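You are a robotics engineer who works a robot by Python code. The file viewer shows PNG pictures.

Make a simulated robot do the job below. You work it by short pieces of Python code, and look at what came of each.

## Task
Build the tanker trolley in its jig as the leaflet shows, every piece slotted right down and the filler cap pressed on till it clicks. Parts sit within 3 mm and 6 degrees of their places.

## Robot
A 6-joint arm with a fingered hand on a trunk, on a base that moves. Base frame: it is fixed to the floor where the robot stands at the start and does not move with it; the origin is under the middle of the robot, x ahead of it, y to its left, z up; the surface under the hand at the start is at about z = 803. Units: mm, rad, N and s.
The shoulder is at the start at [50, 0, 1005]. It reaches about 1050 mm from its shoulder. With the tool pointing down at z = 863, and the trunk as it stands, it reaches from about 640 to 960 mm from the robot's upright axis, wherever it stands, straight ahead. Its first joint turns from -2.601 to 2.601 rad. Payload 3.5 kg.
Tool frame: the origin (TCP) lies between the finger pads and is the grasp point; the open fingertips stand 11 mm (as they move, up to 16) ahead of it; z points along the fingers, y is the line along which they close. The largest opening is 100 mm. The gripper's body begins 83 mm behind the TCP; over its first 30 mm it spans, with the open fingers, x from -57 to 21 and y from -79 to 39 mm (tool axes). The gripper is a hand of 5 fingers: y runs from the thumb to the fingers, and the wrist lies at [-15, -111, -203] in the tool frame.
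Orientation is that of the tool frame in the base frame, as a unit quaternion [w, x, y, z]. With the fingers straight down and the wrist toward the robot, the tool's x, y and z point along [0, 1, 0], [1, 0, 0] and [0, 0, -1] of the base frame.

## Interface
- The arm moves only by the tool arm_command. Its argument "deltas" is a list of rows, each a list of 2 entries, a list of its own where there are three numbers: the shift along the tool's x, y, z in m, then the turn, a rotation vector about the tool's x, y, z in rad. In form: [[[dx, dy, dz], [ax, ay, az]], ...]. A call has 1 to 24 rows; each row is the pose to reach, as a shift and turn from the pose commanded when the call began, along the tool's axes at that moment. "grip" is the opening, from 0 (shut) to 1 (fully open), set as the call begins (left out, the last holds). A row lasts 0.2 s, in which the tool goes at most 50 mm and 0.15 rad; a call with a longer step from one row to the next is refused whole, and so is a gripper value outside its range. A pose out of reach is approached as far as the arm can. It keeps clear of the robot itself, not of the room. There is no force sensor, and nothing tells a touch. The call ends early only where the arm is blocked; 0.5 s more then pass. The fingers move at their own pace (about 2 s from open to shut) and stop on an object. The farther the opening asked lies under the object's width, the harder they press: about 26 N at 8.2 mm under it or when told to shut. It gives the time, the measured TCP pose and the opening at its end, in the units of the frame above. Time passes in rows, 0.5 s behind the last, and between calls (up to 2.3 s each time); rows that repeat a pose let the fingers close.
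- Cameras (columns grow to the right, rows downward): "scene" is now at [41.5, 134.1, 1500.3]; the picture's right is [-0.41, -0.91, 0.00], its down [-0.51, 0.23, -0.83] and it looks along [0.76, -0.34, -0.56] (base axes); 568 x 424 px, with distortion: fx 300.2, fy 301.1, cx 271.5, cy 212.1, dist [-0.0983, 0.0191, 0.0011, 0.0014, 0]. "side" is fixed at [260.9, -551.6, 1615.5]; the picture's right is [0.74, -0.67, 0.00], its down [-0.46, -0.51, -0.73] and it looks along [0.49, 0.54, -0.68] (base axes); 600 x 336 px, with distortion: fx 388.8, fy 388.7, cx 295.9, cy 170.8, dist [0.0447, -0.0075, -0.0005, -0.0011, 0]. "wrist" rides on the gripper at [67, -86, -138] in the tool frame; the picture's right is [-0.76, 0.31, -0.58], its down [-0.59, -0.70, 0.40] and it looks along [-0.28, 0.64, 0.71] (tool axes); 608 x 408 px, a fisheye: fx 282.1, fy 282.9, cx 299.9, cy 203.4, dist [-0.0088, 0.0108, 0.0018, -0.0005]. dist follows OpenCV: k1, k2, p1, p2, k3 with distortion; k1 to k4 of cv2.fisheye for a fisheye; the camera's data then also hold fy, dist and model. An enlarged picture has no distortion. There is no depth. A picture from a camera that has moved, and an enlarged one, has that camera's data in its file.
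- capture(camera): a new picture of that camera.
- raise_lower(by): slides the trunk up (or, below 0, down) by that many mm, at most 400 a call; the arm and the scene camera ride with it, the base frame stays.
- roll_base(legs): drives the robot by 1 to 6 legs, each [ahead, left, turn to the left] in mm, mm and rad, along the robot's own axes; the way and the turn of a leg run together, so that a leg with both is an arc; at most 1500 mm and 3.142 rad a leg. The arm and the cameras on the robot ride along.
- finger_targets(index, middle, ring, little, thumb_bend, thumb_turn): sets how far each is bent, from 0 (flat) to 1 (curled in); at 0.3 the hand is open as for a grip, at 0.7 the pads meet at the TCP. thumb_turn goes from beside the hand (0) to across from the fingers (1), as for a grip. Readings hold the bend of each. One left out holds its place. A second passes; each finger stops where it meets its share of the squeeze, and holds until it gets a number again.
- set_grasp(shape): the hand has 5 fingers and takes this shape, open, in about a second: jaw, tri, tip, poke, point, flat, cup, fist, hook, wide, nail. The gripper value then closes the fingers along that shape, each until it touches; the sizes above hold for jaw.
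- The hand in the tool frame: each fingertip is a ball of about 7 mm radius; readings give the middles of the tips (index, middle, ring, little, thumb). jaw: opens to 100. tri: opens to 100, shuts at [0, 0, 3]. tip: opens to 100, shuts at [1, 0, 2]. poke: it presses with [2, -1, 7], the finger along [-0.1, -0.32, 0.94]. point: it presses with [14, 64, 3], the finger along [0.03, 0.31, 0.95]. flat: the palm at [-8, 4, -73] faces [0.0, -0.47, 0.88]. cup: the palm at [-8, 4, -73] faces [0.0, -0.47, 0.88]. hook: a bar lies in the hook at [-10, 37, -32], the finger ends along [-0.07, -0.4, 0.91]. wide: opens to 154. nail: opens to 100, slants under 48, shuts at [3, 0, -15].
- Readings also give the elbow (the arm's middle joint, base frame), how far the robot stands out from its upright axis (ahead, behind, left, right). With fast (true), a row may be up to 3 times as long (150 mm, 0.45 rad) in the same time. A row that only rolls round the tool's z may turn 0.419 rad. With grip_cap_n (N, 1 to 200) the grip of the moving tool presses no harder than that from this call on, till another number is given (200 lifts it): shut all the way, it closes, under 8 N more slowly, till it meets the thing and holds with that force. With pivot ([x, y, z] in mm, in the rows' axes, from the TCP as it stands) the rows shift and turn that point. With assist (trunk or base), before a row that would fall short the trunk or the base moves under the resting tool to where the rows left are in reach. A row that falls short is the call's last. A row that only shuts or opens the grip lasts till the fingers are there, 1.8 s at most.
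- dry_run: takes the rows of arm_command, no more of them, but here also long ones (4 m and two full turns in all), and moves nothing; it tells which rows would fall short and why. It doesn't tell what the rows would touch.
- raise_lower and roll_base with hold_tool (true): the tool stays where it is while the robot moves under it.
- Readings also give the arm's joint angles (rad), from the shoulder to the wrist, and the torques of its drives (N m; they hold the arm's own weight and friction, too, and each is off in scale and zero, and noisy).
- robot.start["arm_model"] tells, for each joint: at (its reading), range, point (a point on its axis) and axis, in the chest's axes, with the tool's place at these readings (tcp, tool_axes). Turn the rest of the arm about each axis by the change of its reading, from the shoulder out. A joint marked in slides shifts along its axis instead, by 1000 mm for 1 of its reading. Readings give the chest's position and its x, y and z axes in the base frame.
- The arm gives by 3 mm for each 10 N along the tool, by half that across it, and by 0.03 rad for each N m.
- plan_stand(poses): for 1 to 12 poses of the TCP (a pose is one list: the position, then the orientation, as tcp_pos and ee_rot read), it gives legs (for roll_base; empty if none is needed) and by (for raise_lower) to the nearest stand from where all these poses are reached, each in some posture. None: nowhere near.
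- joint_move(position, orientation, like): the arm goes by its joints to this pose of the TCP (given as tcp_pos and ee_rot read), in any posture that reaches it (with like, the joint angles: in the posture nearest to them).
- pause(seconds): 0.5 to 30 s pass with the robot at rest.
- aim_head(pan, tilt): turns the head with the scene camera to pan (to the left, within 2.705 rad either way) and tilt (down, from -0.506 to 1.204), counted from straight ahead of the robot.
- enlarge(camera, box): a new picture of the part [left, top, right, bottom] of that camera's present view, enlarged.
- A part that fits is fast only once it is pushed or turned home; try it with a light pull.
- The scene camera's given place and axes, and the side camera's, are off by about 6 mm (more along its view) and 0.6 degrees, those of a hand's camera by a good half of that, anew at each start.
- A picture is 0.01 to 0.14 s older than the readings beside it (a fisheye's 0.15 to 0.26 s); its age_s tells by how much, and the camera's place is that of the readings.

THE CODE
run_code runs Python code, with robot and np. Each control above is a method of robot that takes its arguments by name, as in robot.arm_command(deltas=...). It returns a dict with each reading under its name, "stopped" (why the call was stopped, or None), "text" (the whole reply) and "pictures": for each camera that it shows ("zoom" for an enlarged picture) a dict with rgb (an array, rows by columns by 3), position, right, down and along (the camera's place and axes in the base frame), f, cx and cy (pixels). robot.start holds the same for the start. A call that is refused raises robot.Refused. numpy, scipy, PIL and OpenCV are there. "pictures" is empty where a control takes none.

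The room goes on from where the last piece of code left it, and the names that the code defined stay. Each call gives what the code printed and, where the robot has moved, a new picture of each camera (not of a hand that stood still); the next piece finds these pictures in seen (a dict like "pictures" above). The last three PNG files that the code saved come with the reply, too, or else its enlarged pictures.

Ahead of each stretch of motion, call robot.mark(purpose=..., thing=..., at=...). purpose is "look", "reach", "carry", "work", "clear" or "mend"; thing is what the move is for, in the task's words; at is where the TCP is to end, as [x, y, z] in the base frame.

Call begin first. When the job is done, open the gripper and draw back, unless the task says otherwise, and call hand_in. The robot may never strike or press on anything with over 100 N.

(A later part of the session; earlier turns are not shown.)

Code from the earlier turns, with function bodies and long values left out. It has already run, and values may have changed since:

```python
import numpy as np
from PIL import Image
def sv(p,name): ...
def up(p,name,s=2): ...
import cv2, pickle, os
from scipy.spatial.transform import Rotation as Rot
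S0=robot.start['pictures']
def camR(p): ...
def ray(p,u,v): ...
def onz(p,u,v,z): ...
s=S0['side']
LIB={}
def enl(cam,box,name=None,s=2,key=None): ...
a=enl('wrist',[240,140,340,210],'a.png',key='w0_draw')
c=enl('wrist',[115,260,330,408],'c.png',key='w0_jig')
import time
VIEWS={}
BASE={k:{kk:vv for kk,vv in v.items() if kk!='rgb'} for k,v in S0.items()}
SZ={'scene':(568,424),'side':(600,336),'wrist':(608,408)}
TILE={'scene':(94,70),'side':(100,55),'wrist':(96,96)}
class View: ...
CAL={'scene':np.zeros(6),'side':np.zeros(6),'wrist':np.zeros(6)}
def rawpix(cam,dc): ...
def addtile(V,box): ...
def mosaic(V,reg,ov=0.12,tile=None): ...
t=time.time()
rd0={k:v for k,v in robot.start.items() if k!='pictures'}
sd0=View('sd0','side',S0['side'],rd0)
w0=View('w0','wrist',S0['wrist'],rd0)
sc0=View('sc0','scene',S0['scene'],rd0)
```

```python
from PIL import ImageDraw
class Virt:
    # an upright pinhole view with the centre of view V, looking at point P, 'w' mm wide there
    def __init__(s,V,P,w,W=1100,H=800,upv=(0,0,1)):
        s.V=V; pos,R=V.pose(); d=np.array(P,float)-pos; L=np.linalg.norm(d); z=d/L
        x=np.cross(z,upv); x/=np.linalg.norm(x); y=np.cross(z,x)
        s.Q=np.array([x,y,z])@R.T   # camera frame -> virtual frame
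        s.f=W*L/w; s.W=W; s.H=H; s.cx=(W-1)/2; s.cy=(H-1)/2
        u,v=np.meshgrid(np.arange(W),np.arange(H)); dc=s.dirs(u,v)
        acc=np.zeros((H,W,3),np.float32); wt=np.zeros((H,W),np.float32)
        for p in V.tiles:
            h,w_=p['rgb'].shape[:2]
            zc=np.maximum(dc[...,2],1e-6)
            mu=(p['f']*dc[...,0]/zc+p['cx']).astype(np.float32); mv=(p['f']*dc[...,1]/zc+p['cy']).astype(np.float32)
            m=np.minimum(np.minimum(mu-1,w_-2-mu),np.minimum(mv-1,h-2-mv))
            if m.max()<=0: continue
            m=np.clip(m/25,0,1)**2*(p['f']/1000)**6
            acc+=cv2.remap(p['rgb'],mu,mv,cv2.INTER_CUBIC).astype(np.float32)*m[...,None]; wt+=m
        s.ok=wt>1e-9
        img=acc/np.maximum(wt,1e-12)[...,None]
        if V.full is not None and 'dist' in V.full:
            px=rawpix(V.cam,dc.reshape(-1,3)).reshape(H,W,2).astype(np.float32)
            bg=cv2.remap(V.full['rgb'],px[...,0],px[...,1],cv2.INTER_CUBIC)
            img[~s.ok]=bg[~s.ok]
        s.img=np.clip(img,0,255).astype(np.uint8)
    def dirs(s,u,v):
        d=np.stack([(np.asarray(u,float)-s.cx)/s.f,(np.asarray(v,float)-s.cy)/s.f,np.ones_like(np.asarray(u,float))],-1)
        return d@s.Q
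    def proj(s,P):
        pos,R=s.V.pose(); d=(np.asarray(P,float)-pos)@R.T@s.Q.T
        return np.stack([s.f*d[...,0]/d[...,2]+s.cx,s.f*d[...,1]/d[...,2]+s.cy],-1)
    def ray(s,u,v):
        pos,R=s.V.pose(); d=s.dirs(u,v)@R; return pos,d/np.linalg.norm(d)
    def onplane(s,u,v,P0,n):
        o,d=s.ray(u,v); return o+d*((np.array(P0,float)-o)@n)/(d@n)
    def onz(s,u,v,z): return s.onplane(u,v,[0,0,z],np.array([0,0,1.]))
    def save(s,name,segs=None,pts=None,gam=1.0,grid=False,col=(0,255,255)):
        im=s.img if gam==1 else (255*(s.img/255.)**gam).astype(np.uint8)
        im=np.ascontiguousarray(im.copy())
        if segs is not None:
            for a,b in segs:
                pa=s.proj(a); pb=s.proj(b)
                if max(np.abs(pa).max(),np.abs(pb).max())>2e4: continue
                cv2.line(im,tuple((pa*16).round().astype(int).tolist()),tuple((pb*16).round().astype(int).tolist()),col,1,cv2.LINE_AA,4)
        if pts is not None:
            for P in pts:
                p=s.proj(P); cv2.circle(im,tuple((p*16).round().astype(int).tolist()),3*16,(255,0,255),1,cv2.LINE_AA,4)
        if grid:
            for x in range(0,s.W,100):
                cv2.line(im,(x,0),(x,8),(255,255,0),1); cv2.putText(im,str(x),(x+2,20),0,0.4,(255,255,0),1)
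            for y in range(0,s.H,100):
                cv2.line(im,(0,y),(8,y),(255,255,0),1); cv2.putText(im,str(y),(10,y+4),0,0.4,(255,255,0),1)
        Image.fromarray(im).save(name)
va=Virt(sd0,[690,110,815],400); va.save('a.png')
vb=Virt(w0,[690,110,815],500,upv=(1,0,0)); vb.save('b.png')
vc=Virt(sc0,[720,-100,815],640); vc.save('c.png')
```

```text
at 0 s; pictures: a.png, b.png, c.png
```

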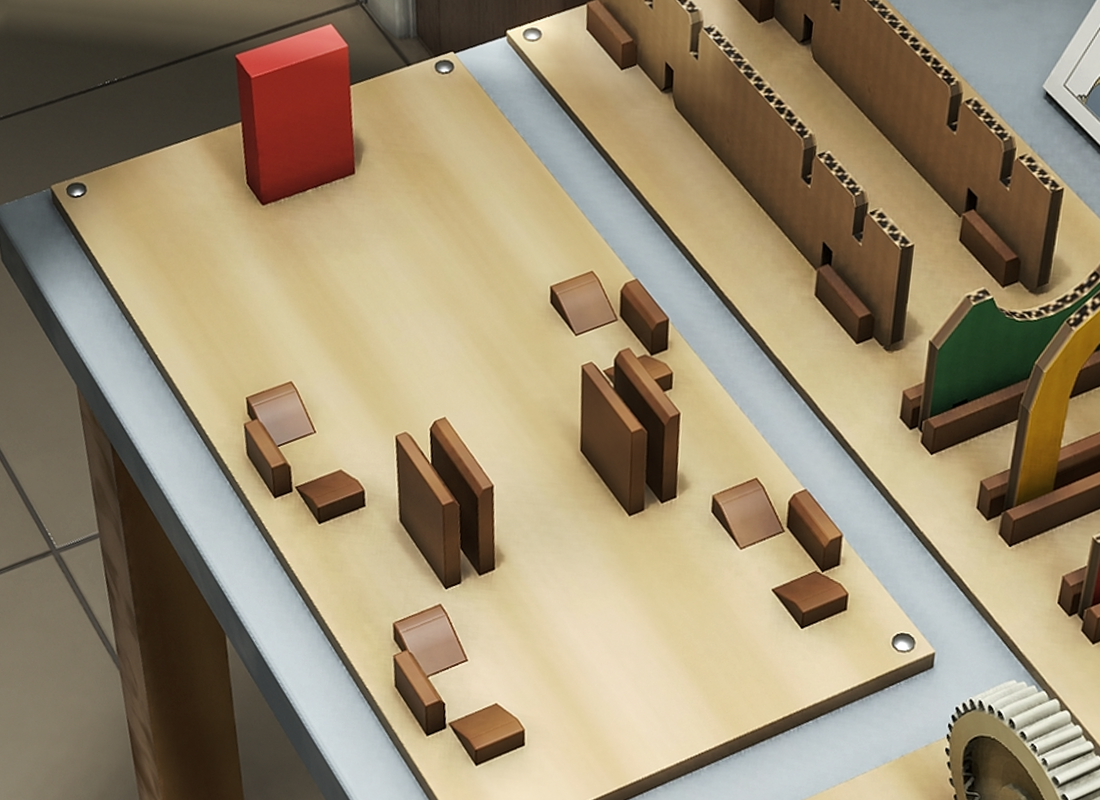

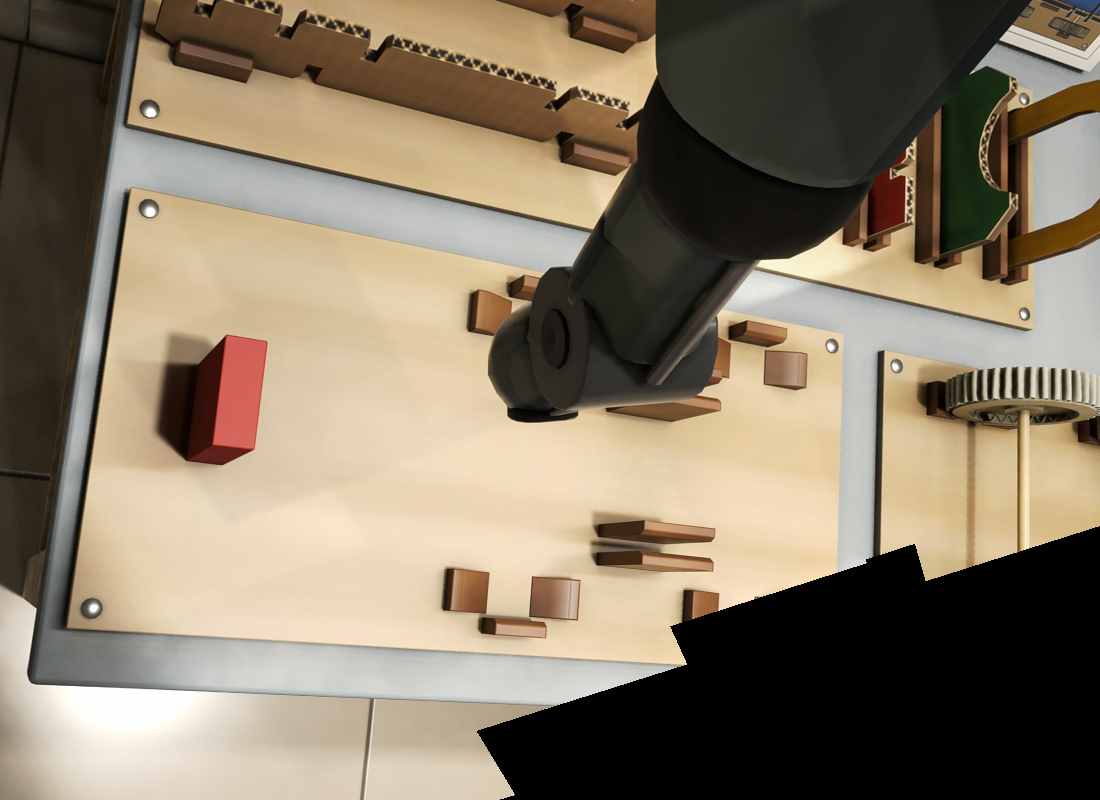

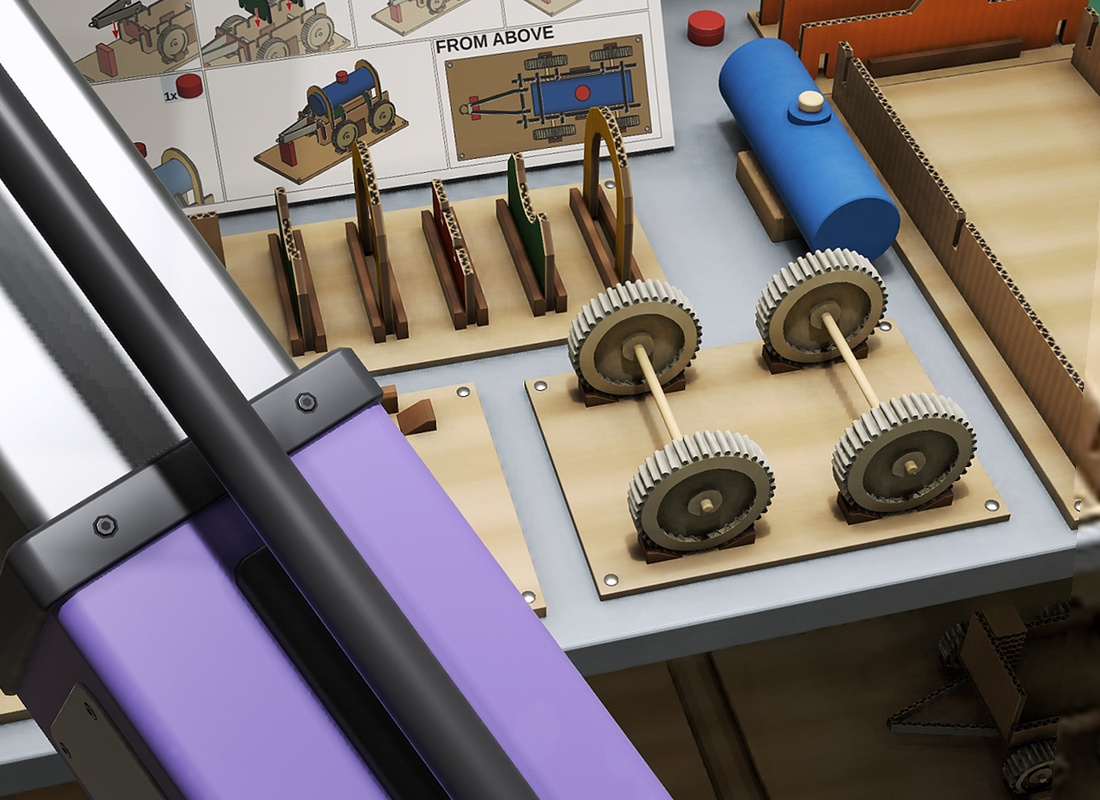

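```python
vd=Virt(sd0,[700,-190,815],480); vd.save('a.png')
ve=Virt(sd0,[1000,-50,900],560); ve.save('b.png')
vf=Virt(sc0,[1000,-80,900],620); vf.save('c.png')
```

```text
at 0 s; pictures: a.png, b.png, c.png
```

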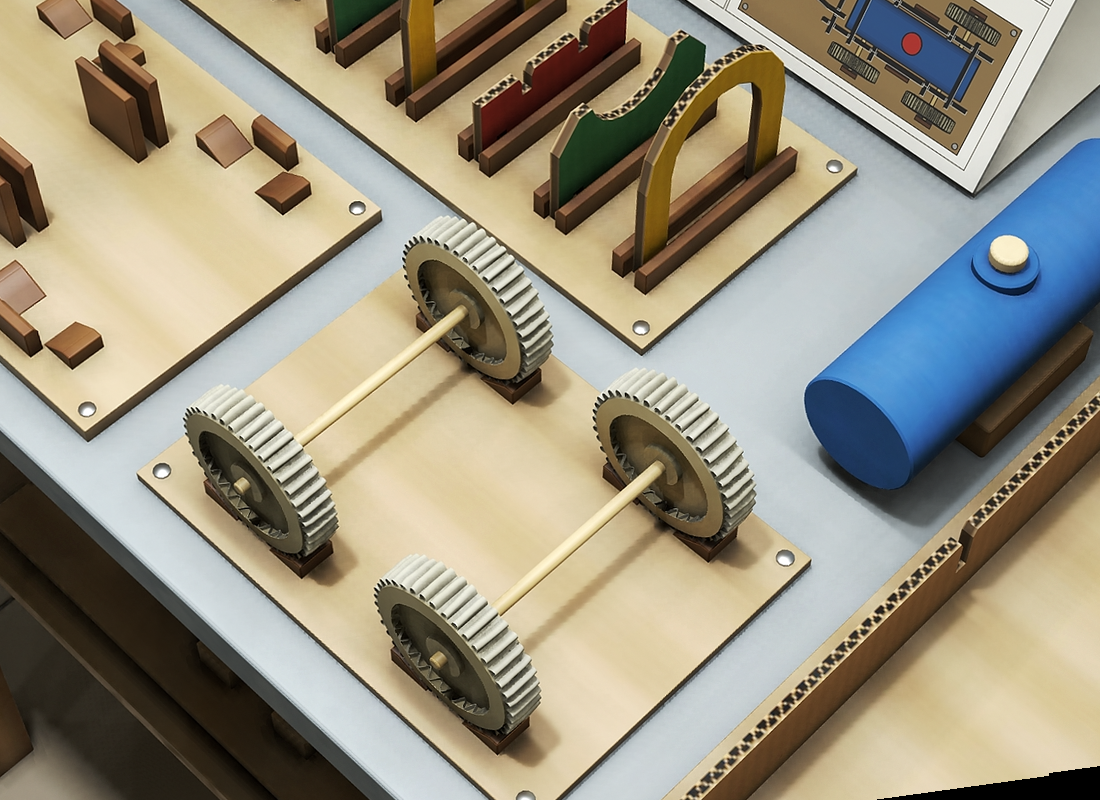

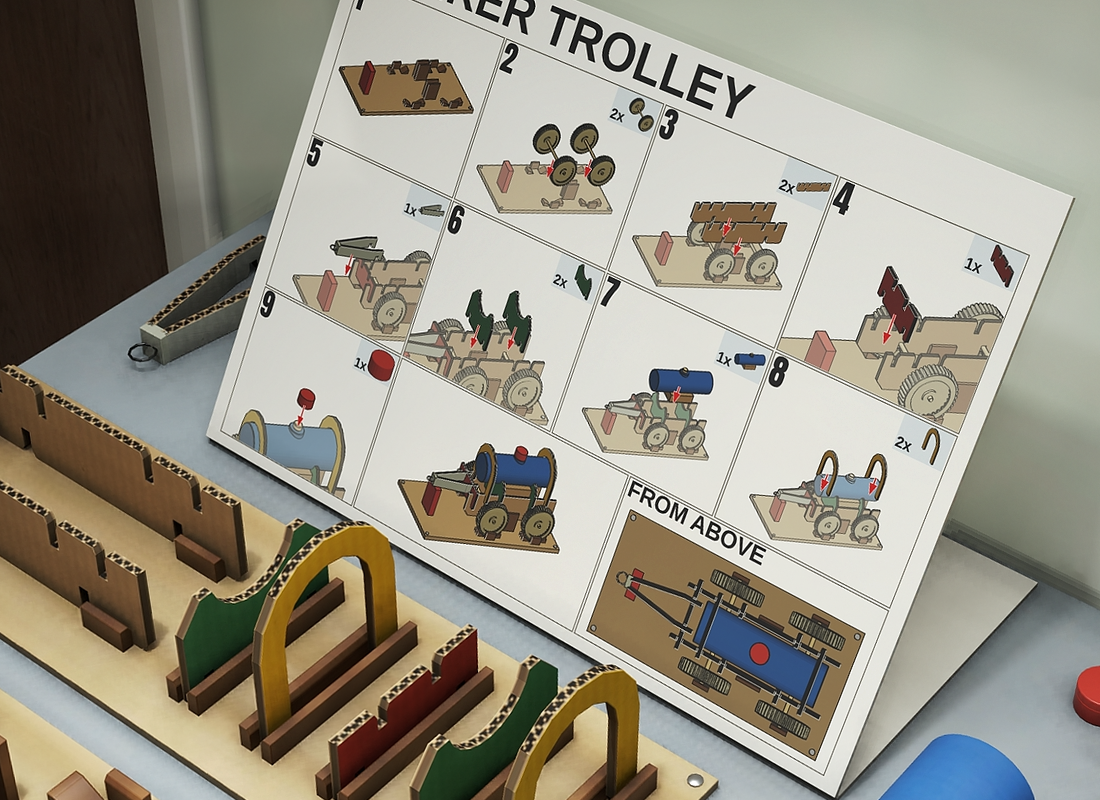

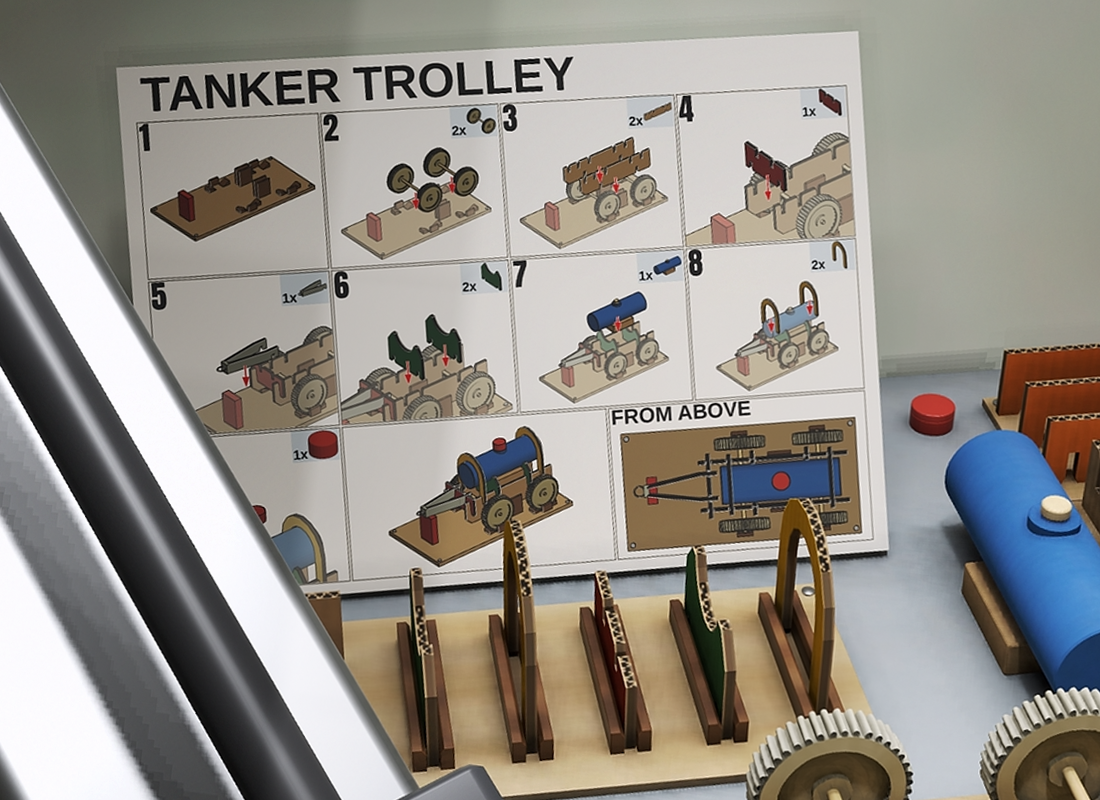

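```python
from scipy.optimize import least_squares
OBS=[]  # (view, name, dir in cam frame, sigma rad)
def click(vt,d,sig=1.2):
    for n,(u,v) in d.items():
        x=vt.dirs(u,v); OBS.append((vt.V,n,x/np.linalg.norm(x),sig/vt.f))
click(va,dict(A=(52,186),B=(453,52),C=(934,653),R1=(506,31),r1=(236,55),r2=(332,24),r3=(349,48),r4=(252,80),sA=(76,190),sB=(444,67),sC=(903,643),sR1=(532,34)))
click(vb,dict(A=(67,628),B=(131,188),C=(843,334),R1=(126,125),R2=(1032,330),W2=(884,351),r1=(222,445),r2=(228,335),r3=(267,340),r4=(254,449),sA=(91,608),sB=(149,208),sC=(831,346),sR1=(149,109),sR2=(1024,314),sR3=(1023,99),sW2=(896,366)))
click(vc,dict(C=(472,383),D=(546,607),W1=(601,594),W2=(525,380),W4=(1009,515),sC=(463,392),sD=(528,597),sW1=(611,580),sW2=(541,385),sW3=(884,326),sW4=(992,505),sR3=(609,184),LBR=(675,146),ax1=(707,507),ax2=(911,468),neck=(811,98)))
click(vd,dict(C=(381,210),D=(87,432),sC=(357,208),sD=(87,409),W1=(137,475),sW1=(161,470),sW3=(785,558),R2=(641,349),sR2=(641,328),sR3=(834,166),LBR=(973,192),neck=(1009,249),ax1=(240,487),ax2=(436,661)))
click(ve,dict(LTR=(1073,197),LiTR=(1027,254)))
click(vf,dict(LTR=(859,31),LiTR=(846,85)))
def tri(obs):
    A=np.zeros((3,3)); b=np.zeros(3)
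    for V,d in obs:
        pos,R=V.pose(); w=d@R; w=w/np.linalg.norm(w); M=np.eye(3)-np.outer(w,w); A+=M; b+=M@pos
    return np.linalg.solve(A,b)
def bundle0():
    names=sorted({o[1] for o in OBS if len({p[0].name for p in OBS if p[1]==o[1]})>1})
    X0=np.array([tri([(o[0],o[2]) for o in OBS if o[1]==n]) for n in names])
    cams=['scene','side','wrist']; sg={'scene':[4,4,6,.007,.007,.007],'side':[4,4,6,.007,.007,.007],'wrist':[2,2,3,.004,.004,.004]}
    def f(x):
        for i,c in enumerate(cams): CAL[c]=x[6*i:6*i+6]*sg[c]
        X=dict(zip(names,x[18:].reshape(-1,3))); r=list(x[:18])
        for V,n,d,s in OBS:
            if n not in X: continue
            pos,R=V.pose(); e=R@(X[n]-pos); e/=np.linalg.norm(e); r+=list((e-d)/s)
        for g in (['A','B','C','D'],['sA','sB','sC','sD'],['R1','R2','W1','W2'],['sR1','sR2','sR3','sW1','sW2','sW3'],['r1','r2','r3','r4']):
            z=np.array([X[n][2] for n in g]); r+=list((z-z.mean())/0.2)
        return np.array(r)
    s=least_squares(f,np.r_[np.zeros(18),X0.ravel()],loss='soft_l1'); r=f(s.x)
    print('rms',np.sqrt((r**2).mean())); 
    for c in cams: print(c,CAL[c].round(4))
    return dict(zip(names,s.x[18:].reshape(-1,3)))
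X=bundle0()
for n,p in X.items(): print(n,p.round(1))
```

```text
rms 0.45219078178359695
scene [ 1.1594e+00  3.2671e+00 -7.5209e+00  5.7000e-03 -2.3000e-03  5.9000e-03]
side [ 1.33420e+00 -2.55300e-01  1.08818e+01  2.80000e-03  2.00000e-04
  5.50000e-03]
wrist [ 0.6005 -0.3165 -0.4026  0.0011  0.     -0.0028]
A [591.2 308.  811.7]
B [764.4 294.  811.7]
C [735.5 -61.2 811.7]
D [562.6 -47.7 811.6]
LBR [ 921.5 -264.1  809.3]
LTR [1068.2 -276.  1067.6]
LiTR [1053.3 -265.1 1041.7]
R1 [791.4 296.9 809.1]
R2 [ 751.3 -201.7  809.1]
W1 [562.4 -78.4 809.1]
W2 [730.  -91.5 809.1]
ax1 [ 569.8 -137.9  848.6]
ax2 [ 560.6 -250.9  849.1]
neck [ 841.2 -320.2  887.6]
r1 [654.7 265.6 876. ]
r2 [694.4 264.5 875.9]
r3 [693.5 250.3 875.8]
r4 [654.1 253.5 875.8]
sA [598.1 300.  812.8]
sB [756.2 286.9 812.8]
sC [728.6 -52.9 812.8]
sD [570.6 -40.2 812.8]
sR1 [799.  288.5 810.2]
sR2 [ 759.8 -195.   810.3]
sR3 [ 892.6 -205.4  810.3]
sW1 [569.6 -85.7 810.3]
sW2 [722.  -98.6 810.2]
sW3 [ 704.5 -314.7  810.3]
at 0 s; pictures: none, as the robot has not moved
```

```python
np.set_printoptions(suppress=True,linewidth=160)
def Rz(a): c,s=np.cos(a),np.sin(a); return np.array([[c,-s,0],[s,c,0],[0,0,1.]])
JO=(X['A']+X['B']+X['C']+X['D'])/4; d=X['A']+X['B']-X['C']-X['D']; JY=np.arctan2(-d[0],d[1]); print(JO,np.degrees(JY))
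JF={'o':JO.copy(),'yaw':JY}
def J2W(p): return np.asarray(p,float)@Rz(JF['yaw']).T+JF['o']
def W2J(p): return (np.asarray(p,float)-JF['o'])@Rz(JF['yaw'])
def sample(V,P):
    pos,R=V.pose(); dc=(P-pos)@R.T; H,W=dc.shape[:2]
    acc=np.zeros((H,W,3),np.float32); wt=np.zeros((H,W),np.float32); zc=np.maximum(dc[...,2],1e-6)
    for p in V.tiles:
        h,w_=p['rgb'].shape[:2]
        mu=(p['f']*dc[...,0]/zc+p['cx']).astype(np.float32); mv=(p['f']*dc[...,1]/zc+p['cy']).astype(np.float32)
        m=np.minimum(np.minimum(mu-1,w_-2-mu),np.minimum(mv-1,h-2-mv))
        if m.max()<=0: continue
        m=np.clip(m/25,0,1)**2*(p['f']/1000)**6
        acc+=cv2.remap(p['rgb'],mu,mv,cv2.INTER_CUBIC).astype(np.float32)*m[...,None]; wt+=m
    return np.clip(acc/np.maximum(wt,1e-12)[...,None],0,255), wt>1e-9
def ortho(V,ax,val,ra,rb,sc=5,name=None,gam=0.8,step=10,tf=None,lines=False):
    # plane in the jig frame. ax='z': right=-v (ra), up=u (rb); ax='u': right=-v, up=w ; ax='v': right=u, up=w
    tf=tf or J2W
    a=np.arange(0,abs(ra[1]-ra[0])*sc+1)/sc*np.sign(ra[1]-ra[0])+ra[0]; b=rb[1]-np.arange(0,(rb[1]-rb[0])*sc+1)/sc
    A,B=np.meshgrid(a,b); Cc=np.full_like(A,val)
    P={'z':np.stack([B,A,Cc],-1),'u':np.stack([Cc,A,B],-1),'v':np.stack([A,Cc,B],-1)}[ax]
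    im,ok=sample(V,tf(P)); im=np.ascontiguousarray((255*(im/255)**gam).astype(np.uint8))
    for t in np.arange(np.ceil(min(ra)/step)*step,max(ra)+.01,step):
        x=int(round(abs(t-ra[0])*sc)); cv2.line(im,(x,0),(x,7),(255,255,0),1); cv2.putText(im,'%d'%t,(x-10,19),0,0.38,(255,255,0),1,cv2.LINE_AA)
        for t2 in np.arange(np.ceil(rb[0]/step)*step,rb[1]+.01,step):
            y=int(round((rb[1]-t2)*sc)); cv2.drawMarker(im,(x,y),(0,255,255),cv2.MARKER_CROSS,3,1)
    for t in np.arange(np.ceil(rb[0]/step)*step,rb[1]+.01,step):
        y=int(round((rb[1]-t)*sc)); cv2.line(im,(0,y),(7,y),(255,255,0),1); cv2.putText(im,'%d'%t,(9,y+4),0,0.38,(255,255,0),1,cv2.LINE_AA)
    if name: Image.fromarray(im).save(name)
    return im
for n,p in X.items(): print(n,W2J(p).round(1))
ortho(sd0,'z',0,(30,-190),(-95,95),5,'a.png'); ortho(w0,'z',0,(30,-190),(-95,95),5,'b.png')
ortho(sd0,'z',-2.6,(190,-340),(100,280),2.6,'c.png',step=20);
```

```text
[663.43422317 123.26591465 811.66965712] -4.624434998074075
A [-86.9 178.3   0. ]
B [ 86.9 178.3   0. ]
C [  86.7 -178.    -0. ]
D [ -86.7 -178.6   -0. ]
LBR [ 288.4 -365.3   -2.4]
LTR [ 435.6 -365.3  255.9]
LiTR [ 419.9 -355.7  230. ]
R1 [113.6 183.4  -2.6]
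R2 [ 113.8 -316.9   -2.6]
W1 [ -84.4 -209.1   -2.6]
W2 [  83.7 -208.7   -2.6]
ax1 [ -72.3 -267.8   37. ]
ax2 [ -72.3 -381.2   37.4]
neck [ 213.  -427.7   75.9]
r1 [-20.2 141.1  64.3]
r2 [ 19.4 143.3  64.2]
r3 [ 19.8 129.1  64.1]
r4 [-19.8 129.1  64.1]
sA [-79.4 170.9   1.1]
sB [ 79.3 170.6   1.2]
sC [  79.1 -170.3    1.2]
sD [ -79.4 -170.4    1.2]
sR1 [121.8 175.6  -1.4]
sR2 [ 121.7 -309.4   -1.4]
sR3 [ 254.9 -309.1   -1.4]
sW1 [ -76.6 -215.9   -1.4]
sW2 [  76.3 -216.4   -1.4]
sW3 [  76.3 -433.2   -1.4]
at 0 s; pictures: a.png, b.png, c.png
```

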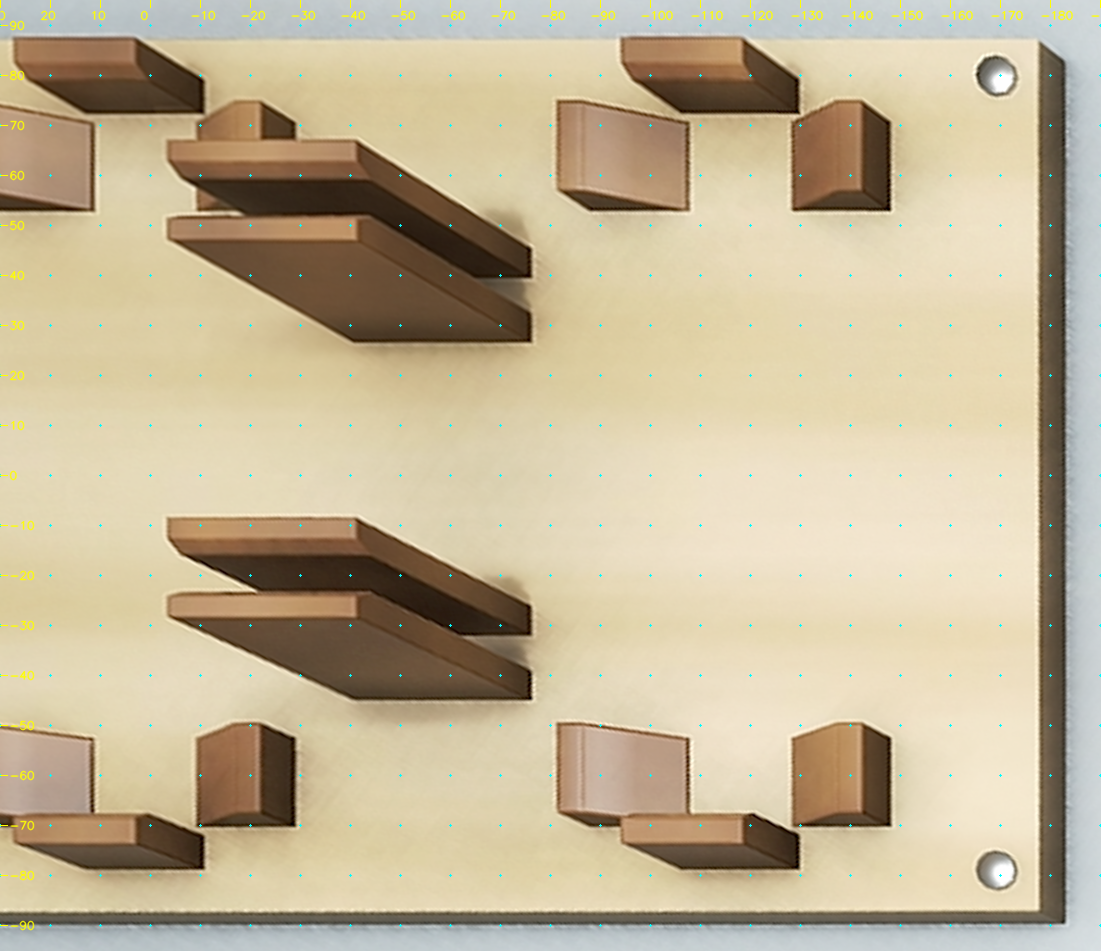

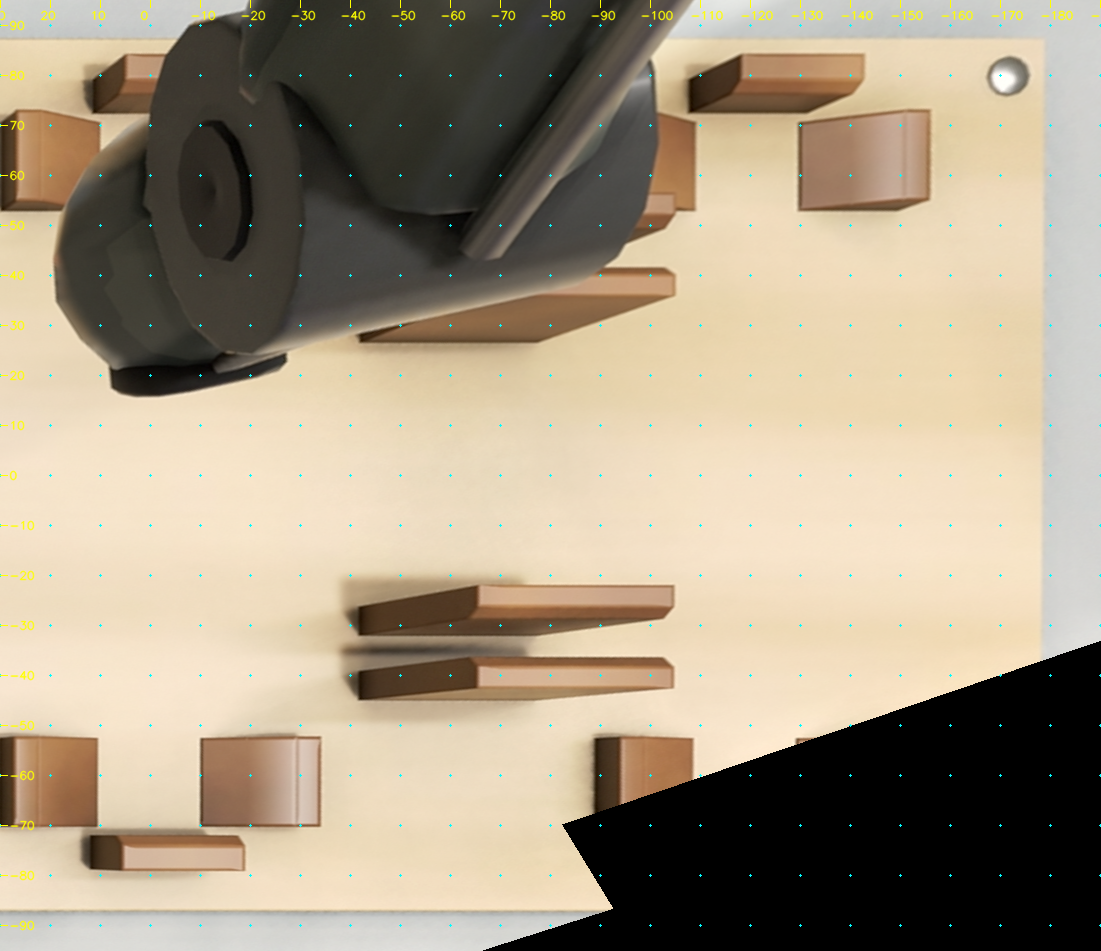

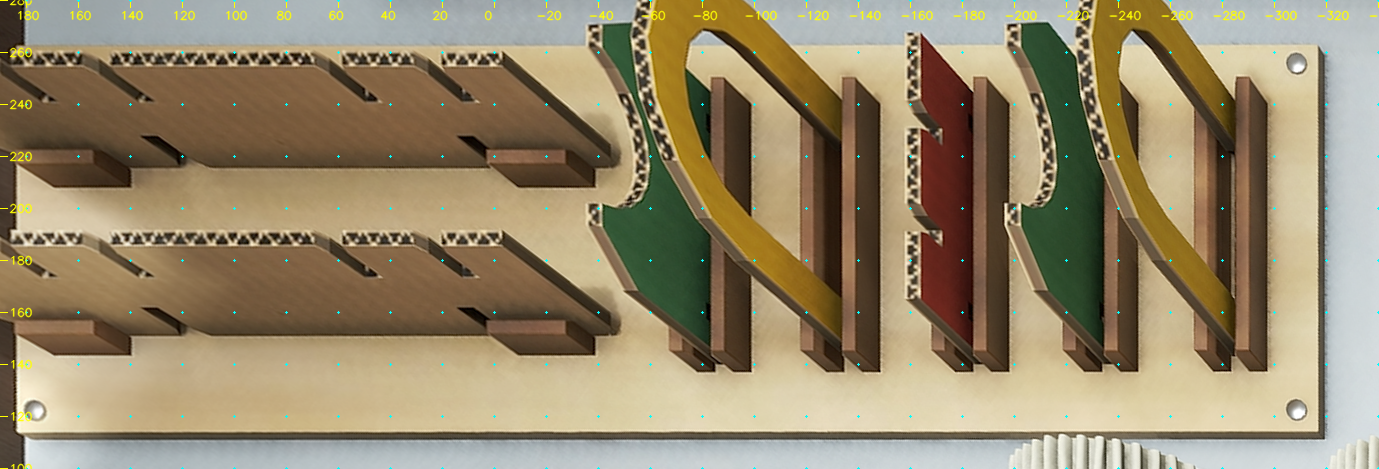

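```python
def stack(ims,name,horiz=False):
    if horiz:
        h=max(i.shape[0] for i in ims); ims=[np.pad(i,((0,h-i.shape[0]),(0,4),(0,0))) for i in ims]; Image.fromarray(np.hstack(ims)).save(name)
    else:
        w=max(i.shape[1] for i in ims); ims=[np.pad(i,((0,4),(0,w-i.shape[1]),(0,0))) for i in ims]; Image.fromarray(np.vstack(ims)).save(name)
stack([ortho(sd0,'u',151.5,(195,-55),(-10,62),5),ortho(w0,'u',151.5,(195,-55),(-10,62),5),ortho(sd0,'u',216,(195,-55),(-10,62),5)],'a.png')
stack([ortho(sd0,'v',-91,(130,250),(-10,100),5),ortho(sd0,'v',-140.5,(130,250),(-10,100),5)],'b.png',True)
stack([ortho(sd0,'v',-190,(130,250),(-10,100),4),ortho(sd0,'v',-240,(130,250),(-10,100),4),ortho(sd0,'v',-290,(130,250),(-10,100),4)],'c.png',True)
```

```text
at 0 s; pictures: a.png, b.png, c.png
```

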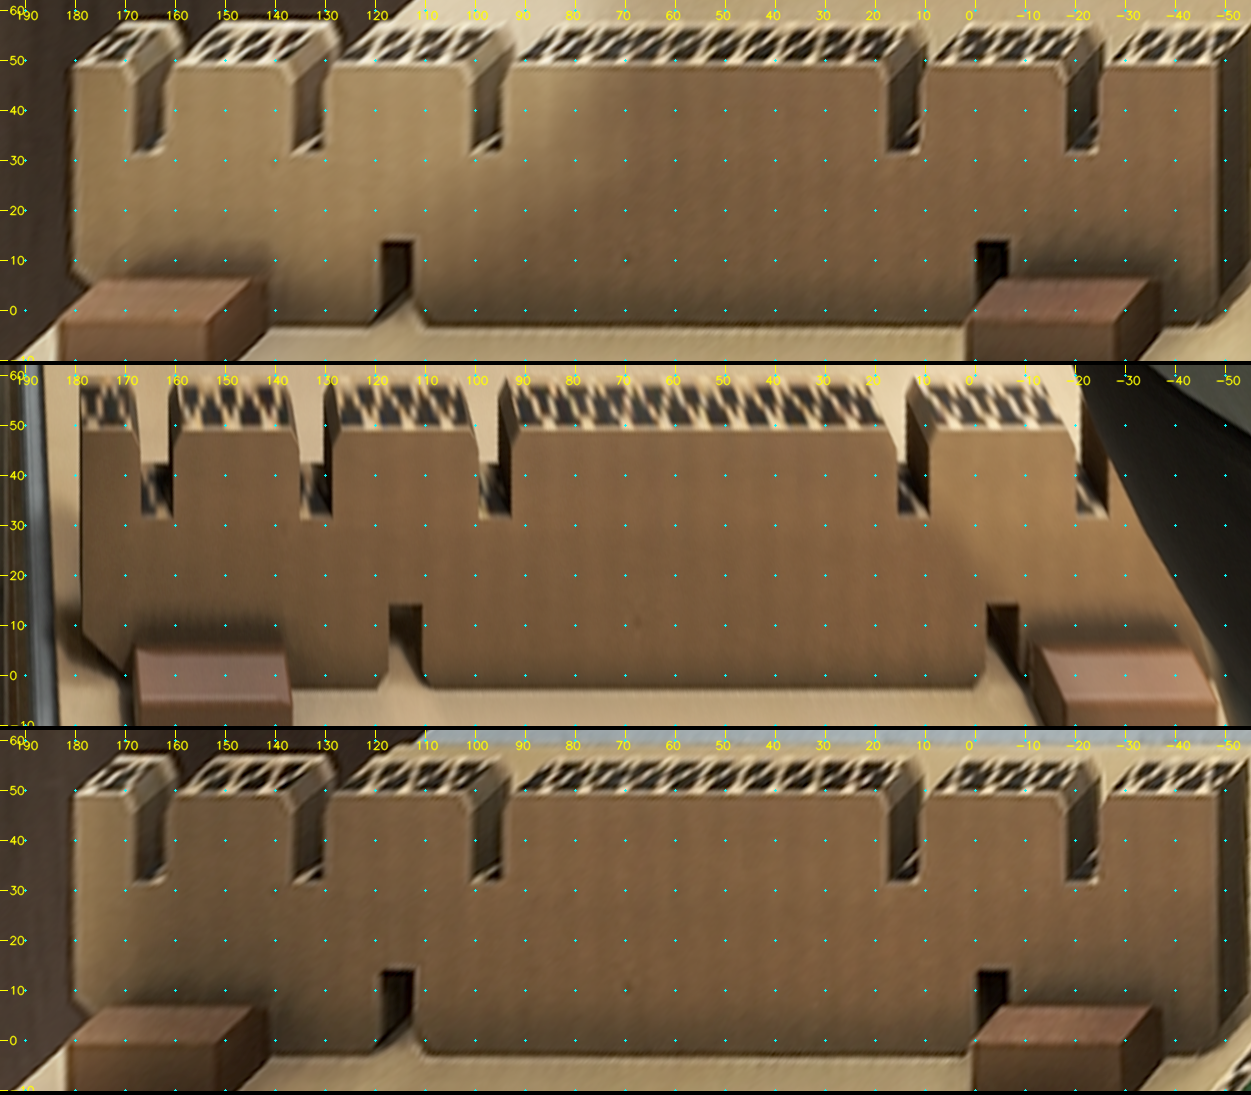

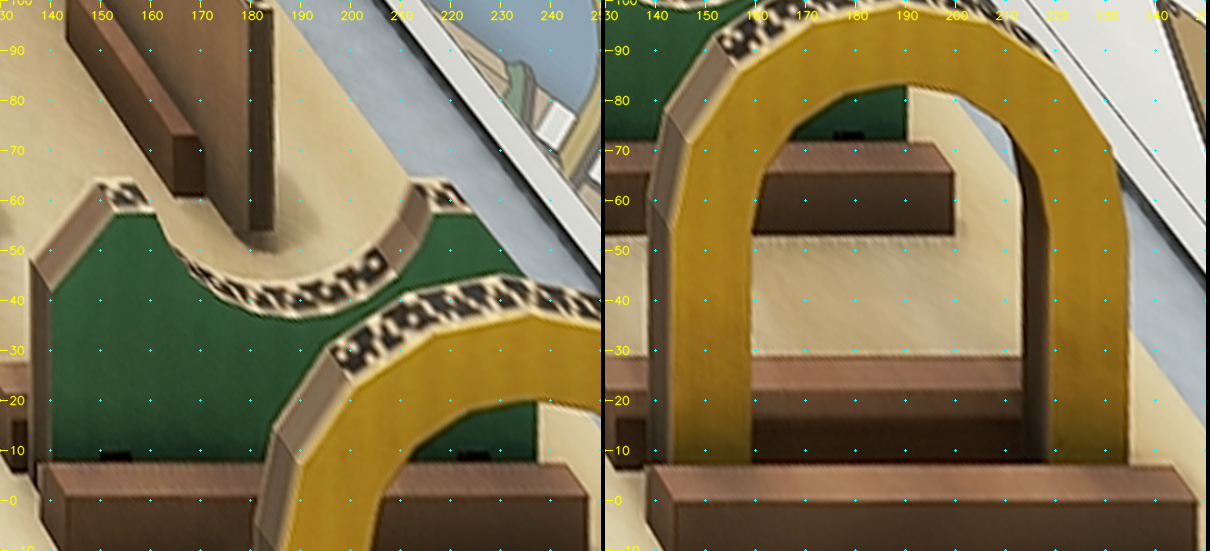

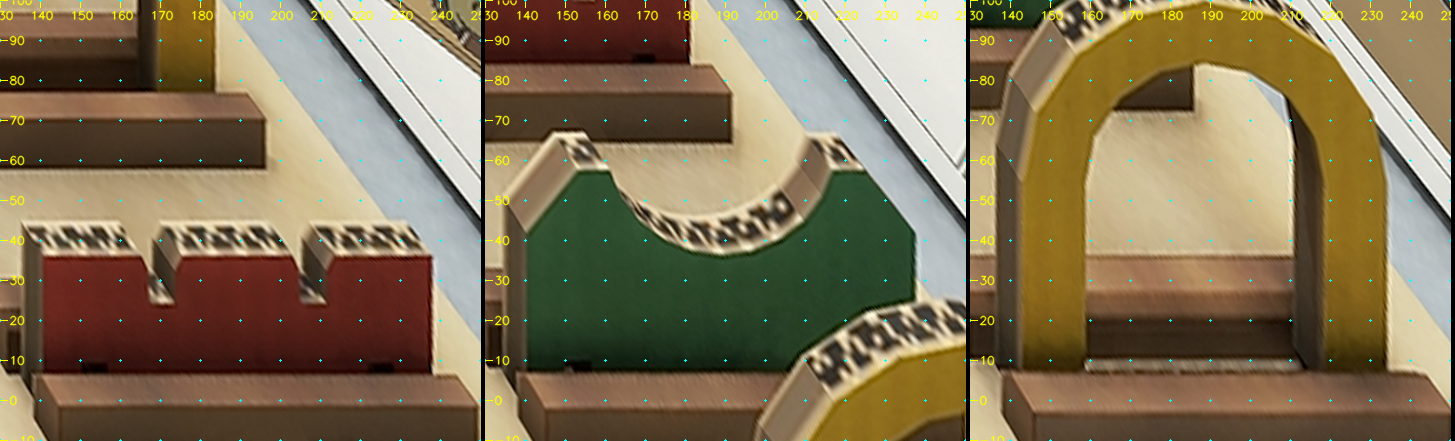

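```python
src=r'''
def earclip(P):
    P=np.asarray(P,float); n=len(P); idx=list(range(n))
    ar=np.sum(P[:,0]*np.roll(P[:,1],-1)-P[:,1]*np.roll(P[:,0],-1))
    if ar<0: idx=idx[::-1]
    T=[]; cr=lambda a,b,c:(b[0]-a[0])*(c[1]-a[1])-(b[1]-a[1])*(c[0]-a[0])
    g=0
    while len(idx)>3 and g<10000:
        g+=1; done=False
        for k in range(len(idx)):
            i,j,l=idx[k-1],idx[k],idx[(k+1)%len(idx)]
            if cr(P[i],P[j],P[l])<=1e-9: continue
            if any(cr(P[i],P[j],P[m])>=-1e-9 and cr(P[j],P[l],P[m])>=-1e-9 and cr(P[l],P[i],P[m])>=-1e-9 for m in idx if m not in(i,j,l)): continue
            T.append((i,j,l)); idx.pop(k); done=True; break
        if not done: break
    for k in range(1,len(idx)-1): T.append((idx[0],idx[k],idx[k+1]))
    return T
def prism(poly,ax,t0,t1):
    # ax 'z': poly=(u,v); 'u': poly=(v,w); 'v': poly=(u,w)
    p=np.asarray(poly,float); n=len(p); t=np.r_[np.full(n,t0),np.full(n,t1)]; a=np.r_[p[:,0],p[:,0]]; b=np.r_[p[:,1],p[:,1]]
    return np.c_[a,b,t] if ax=='z' else (np.c_[t,a,b] if ax=='u' else np.c_[a,t,b])
def rect(a0,a1,b0,b1): return [(a0,b0),(a1,b0),(a1,b1),(a0,b1)]
def circ(a,b,r,n=48): t=np.arange(n)*2*np.pi/n; return np.c_[a+r*np.cos(t),b+r*np.sin(t)]
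def place(Vx,p6): return Vx@Rot.from_rotvec(p6[3:]).as_matrix().T+np.asarray(p6[:3])
_TRI={}
def tris(name,Vx):
    n=len(Vx)//2; key=(name,n)
    if key not in _TRI:
        c=Vx[:n]-Vx[:n].mean(0); _,_,Vt=np.linalg.svd(c); T=earclip(c@Vt[:2].T)
        T=T+[(a+n,b+n,c_+n) for a,b,c_ in T]
        for i in range(n): j=(i+1)%n; T+=[(i,j,j+n),(i,j+n,i+n)]
        _TRI[key]=np.array(T)
    return _TRI[key]
def visible(C,P,solids,eps=0.35):
    D=P-C; L=np.linalg.norm(D,axis=1); D=D/L[:,None]; vis=np.ones(len(P),bool)
    for name,Vx in solids.items():
        c=Vx.mean(0); r=np.linalg.norm(Vx-c,axis=1).max(); t=D@(c-C); dist=np.linalg.norm((c-C)-D*t[:,None],axis=1)
        k=np.where(vis&(dist<r+1))[0]
        if not len(k): continue
        T=Vx[tris(name,Vx)]; e1=T[:,1]-T[:,0]; e2=T[:,2]-T[:,0]; s=C-T[:,0]; q=np.cross(s,e1); nn=np.cross(e2,e1); m=np.cross(e2,s)
        a=D[k]@nn.T; a=np.where(np.abs(a)<1e-9,1e-9,a); u=(D[k]@m.T)/a; v=(D[k]@q.T)/a; tt=(e2*q).sum(1)[None]/a
        hit=(u>=0)&(v>=0)&(u+v<=1)&(tt>0)&(tt<L[k,None]-eps)
        vis[k[hit.any(1)]]=False
    return vis
def edges(name,Vx,C):
    n=len(Vx)//2; E=[]
    ax=Vx[n]-Vx[0]; d=np.roll(Vx[:n],-1,0)-Vx[:n]; nr=np.cross(d,ax); nr/=np.maximum(np.linalg.norm(nr,axis=1),1e-9)[:,None]
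    fr=(nr*(C-Vx[:n])).sum(1)>0
    for i in range(n):
        j=(i+1)%n; E+=[(i,j),(i+n,j+n)]
        if nr[i]@nr[i-1]<np.cos(0.5) or (fr[i]!=fr[i-1]): E.append((i,i+n))
    return E
def esamples(V,solids,use,step=5.0,minlen=2.0):
    C,R=V.pose(); S=[]
    for name,Vx in solids.items():
        if not use(name): continue
        for i,j in edges(name,Vx,C):
            L=np.linalg.norm(Vx[i]-Vx[j])
            if L<minlen or (name,i,j) in SKIP or not edgeok(name,i,j,len(Vx)//2): continue
            k=max(1,int(round(L/step)))
            for t in (np.arange(k)+.5)/k: S.append((name,i,j,t,L/k))
    if not S: return [],None
    P=np.array([solids[n][i]*(1-t)+solids[n][j]*t for n,i,j,t,l in S]); vis=visible(C,P,solids)&((P-C)@R[2]>20)
    return [s for s,v in zip(S,vis) if v],P[vis]
SKIP=set()
def edgeok(name,i,j,n): return True
def detect(V,solids,use,rng=1.5,step=5.0,thr=5.0,mask=None):
    S,P=esamples(V,solids,use,step)
    if not S: return []
    C,R=V.pose(); T=np.array([solids[n][j]-solids[n][i] for n,i,j,t,l in S]); T/=np.linalg.norm(T,axis=1)[:,None]
    D=P-C; L=np.linalg.norm(D,axis=1); D/=L[:,None]; N=np.cross(T,D); sn=np.linalg.norm(N,axis=1); N/=np.maximum(sn,1e-6)[:,None]
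    fz=np.median([p['f'] for p in V.tiles]); px=L/fz; ln=np.array([s[4] for s in S])
    st=np.maximum(px*0.5,rng/25); K=32; o=np.arange(-K,K+1); al=np.linspace(-.35,.35,7)
    Q=P[:,None,None,:]+N[:,None,None,:]*(st[:,None]*o)[:,None,:,None]+T[:,None,None,:]*(ln[:,None]*al)[:,:,None,None]
    ims=[];oks=[]
    for a in range(0,len(S),4000):
        im,ok=sample(V,Q[a:a+4000].reshape(-1,len(o),3)); ims.append(im); oks.append(ok)
    im=np.concatenate(ims).reshape(len(S),7,len(o),3).mean(1); ok=np.concatenate(oks).reshape(len(S),7,-1)[:,:,K-6:K+7].all((1,2))
    from scipy.ndimage import gaussian_filter1d
    g=np.linalg.norm(gaussian_filter1d(im,1.3,axis=1,order=1),axis=2)*(px/st)[:,None]
    out=[]
    for k,s in enumerate(S):
        if not ok[k] or sn[k]<0.25: continue
        if mask is not None and mask(V,P[k]): continue
        m=min(K-2,int(np.ceil(rng/st[k]))); gg=g[k]; c=np.arange(K-m,K+m+1); pk=c[(gg[c]>gg[c-1])&(gg[c]>=gg[c+1])&(gg[c]>thr)]
        if not len(pk): continue
        b=pk[np.argmax(gg[pk]*np.exp(-0.5*((pk-K)*st[k]/(0.7*rng))**2))]
        off=(b-K+0.5*(gg[b-1]-gg[b+1])/(gg[b-1]-2*gg[b]+gg[b+1]))*st[k]
        d=R@(P[k]+N[k]*off-C); out.append((s[0],s[1],s[2],d/np.linalg.norm(d),max(0.5*px[k],0.15)/L[k],off,gg[b],L[k]))
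    return out
def pack(det):
    G={}
    for e in det: G.setdefault(e[0],[]).append(e)
    return {n:(np.array([e[1] for e in g]),np.array([e[2] for e in g]),np.array([e[3] for e in g]),np.array([e[4] for e in g])) for n,g in G.items()}
def eres(V,solids,pk):
    C,R=V.pose(); r=[]
    for n,(i,j,d,s) in pk.items():
        Vx=(solids[n]-C)@R.T; nn=np.cross(Vx[i],Vx[j]); r.append((nn*d).sum(1)/np.linalg.norm(nn,axis=1)/s)
    return np.concatenate(r) if r else np.zeros(0)
def overlay(vt,solids,name=None,use=lambda n:True,gam=0.8,dots=True,pts=None):
    S,P=esamples(vt.V,solids,use,step=max(0.6,9*np.linalg.norm(np.array([0,0,0.])+1)*0+9*vt.mmpp),minlen=0.5)
    im=np.ascontiguousarray((255*(vt.img/255.)**gam).astype(np.uint8))
    if S:
        for p in vt.proj(P):
            if 0<=p[0]<vt.W and 0<=p[1]<vt.H: cv2.circle(im,(int(round(p[0]*16)),int(round(p[1]*16))),14,(0,255,255),-1,cv2.LINE_AA,4)
    if pts is not None:
        for p in vt.proj(np.array(pts)): cv2.drawMarker(im,(int(round(p[0])),int(round(p[1]))),(255,0,255),cv2.MARKER_CROSS,11,1)
    if name: Image.fromarray(im).save(name)
    return im
def virt(V,P,w,W=1100,H=800,upv=(0,0,1)):
    vt=Virt(V,P,w,W,H,upv); vt.mmpp=w/W; return vt
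'''
open('fitlib.py','w').write(src); exec(src)
# parameters
PM=dict(jx=JO[0],jy=JO[1],jz=JO[2]+0.5,jyaw=JY,ja=86.8,jb=178.2,jt=8.0,
 rb_u=19.8,rb_v0=129.0,rb_v1=142.5,rb_h=64.0,
 g_u=35.7,g_gap=3.6,g_out=9.0,g_v=-59.0,g_hl=18.0,g_h=44.0,g_cw=2.0,g_ch=3.5,
 ax_d=59.5,o_in=72.4,o_out=78.6,o_hl=11.8,o_h=16.0,c_u0=52.8,c_u1=70.3,c_v0=10.3,c_v1=29.5,c_h=9.0,
 k_u0=113.3,k_u1=262.5,k_v0=-317.0,k_v1=183.4,k_z=-2.2,
 p_u0=-84.3,p_u1=84.0,p_v0=-441.0,p_v1=-208.8,
 l_u0=288.4,l_w0=-2.4,l_u1=435.6,l_w1=255.9,l_v0=-365.3,l_v1=54.7)
def setJ(P): JF['o']=np.array([P['jx'],P['jy'],P['jz']]); JF['yaw']=P['jyaw']
def static(P):
    S={}
    S['jig']=prism(rect(-P['ja'],P['ja'],-P['jb'],P['jb']),'z',-P['jt'],0)
    S['red']=prism(rect(-P['rb_u'],P['rb_u'],P['rb_v0'],P['rb_v1']),'z',0,P['rb_h'])
    for s in(-1,1):
        for t in(-1,1):
            a=s*P['g_u']+t*P['g_gap']; b=s*P['g_u']+t*P['g_out']
            S['guide%d%d'%(s,t)]=prism([(a,0),(b,0),(b,P['g_h']),(a+t*P['g_cw'],P['g_h']),(a,P['g_h']-P['g_ch'])],'v',P['g_v']-P['g_hl'],P['g_v']+P['g_hl'])
            vc=P['g_v']+t*P['ax_d']
            S['stop%d%d'%(s,t)]=prism([(s*P['o_in'],0),(s*P['o_out'],0),(s*P['o_out'],P['o_h']),(s*(P['o_in']+P['g_cw']),P['o_h']),(s*P['o_in'],P['o_h']-P['g_ch'])],'v',vc-P['o_hl'],vc+P['o_hl'])
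            for e in(-1,1):
                S['chock%d%d%d'%(s,t,e)]=prism([(vc+e*P['c_v0'],0),(vc+e*P['c_v1'],0),(vc+e*P['c_v1'],P['c_h']),(vc+e*(P['c_v1']-4.5),P['c_h'])],'u',s*P['c_u0'],s*P['c_u1'])
    S['rack']=prism(rect(P['k_u0'],P['k_u1'],P['k_v0'],P['k_v1']),'z',-P['jt'],P['k_z'])
    S['wrack']=prism(rect(P['p_u0'],P['p_u1'],P['p_v0'],P['p_v1']),'z',-P['jt'],P['k_z'])
    S['leaf']=prism([(P['l_u0'],P['l_w0']),(P['l_u1'],P['l_w1']),(P['l_u1']+0.08,P['l_w1']-.05),(P['l_u0']+.08,P['l_w0']-.05)],'v',P['l_v0'],P['l_v1'])
    R=Rz(P['jyaw']); o=np.array([P['jx'],P['jy'],P['jz']])
    return {k:v@R.T+o for k,v in S.items()}
setJ(PM); SS=static(PM)
overlay(virt(sd0,J2W([0,-30,10]),300),SS,'a.png'); overlay(virt(w0,J2W([0,0,10]),420,upv=(1,0,0)),SS,'b.png'); overlay(virt(sc0,J2W([150,-200,60]),700),SS,'c.png');
```

```text
at 0 s; pictures: a.png, b.png, c.png
```

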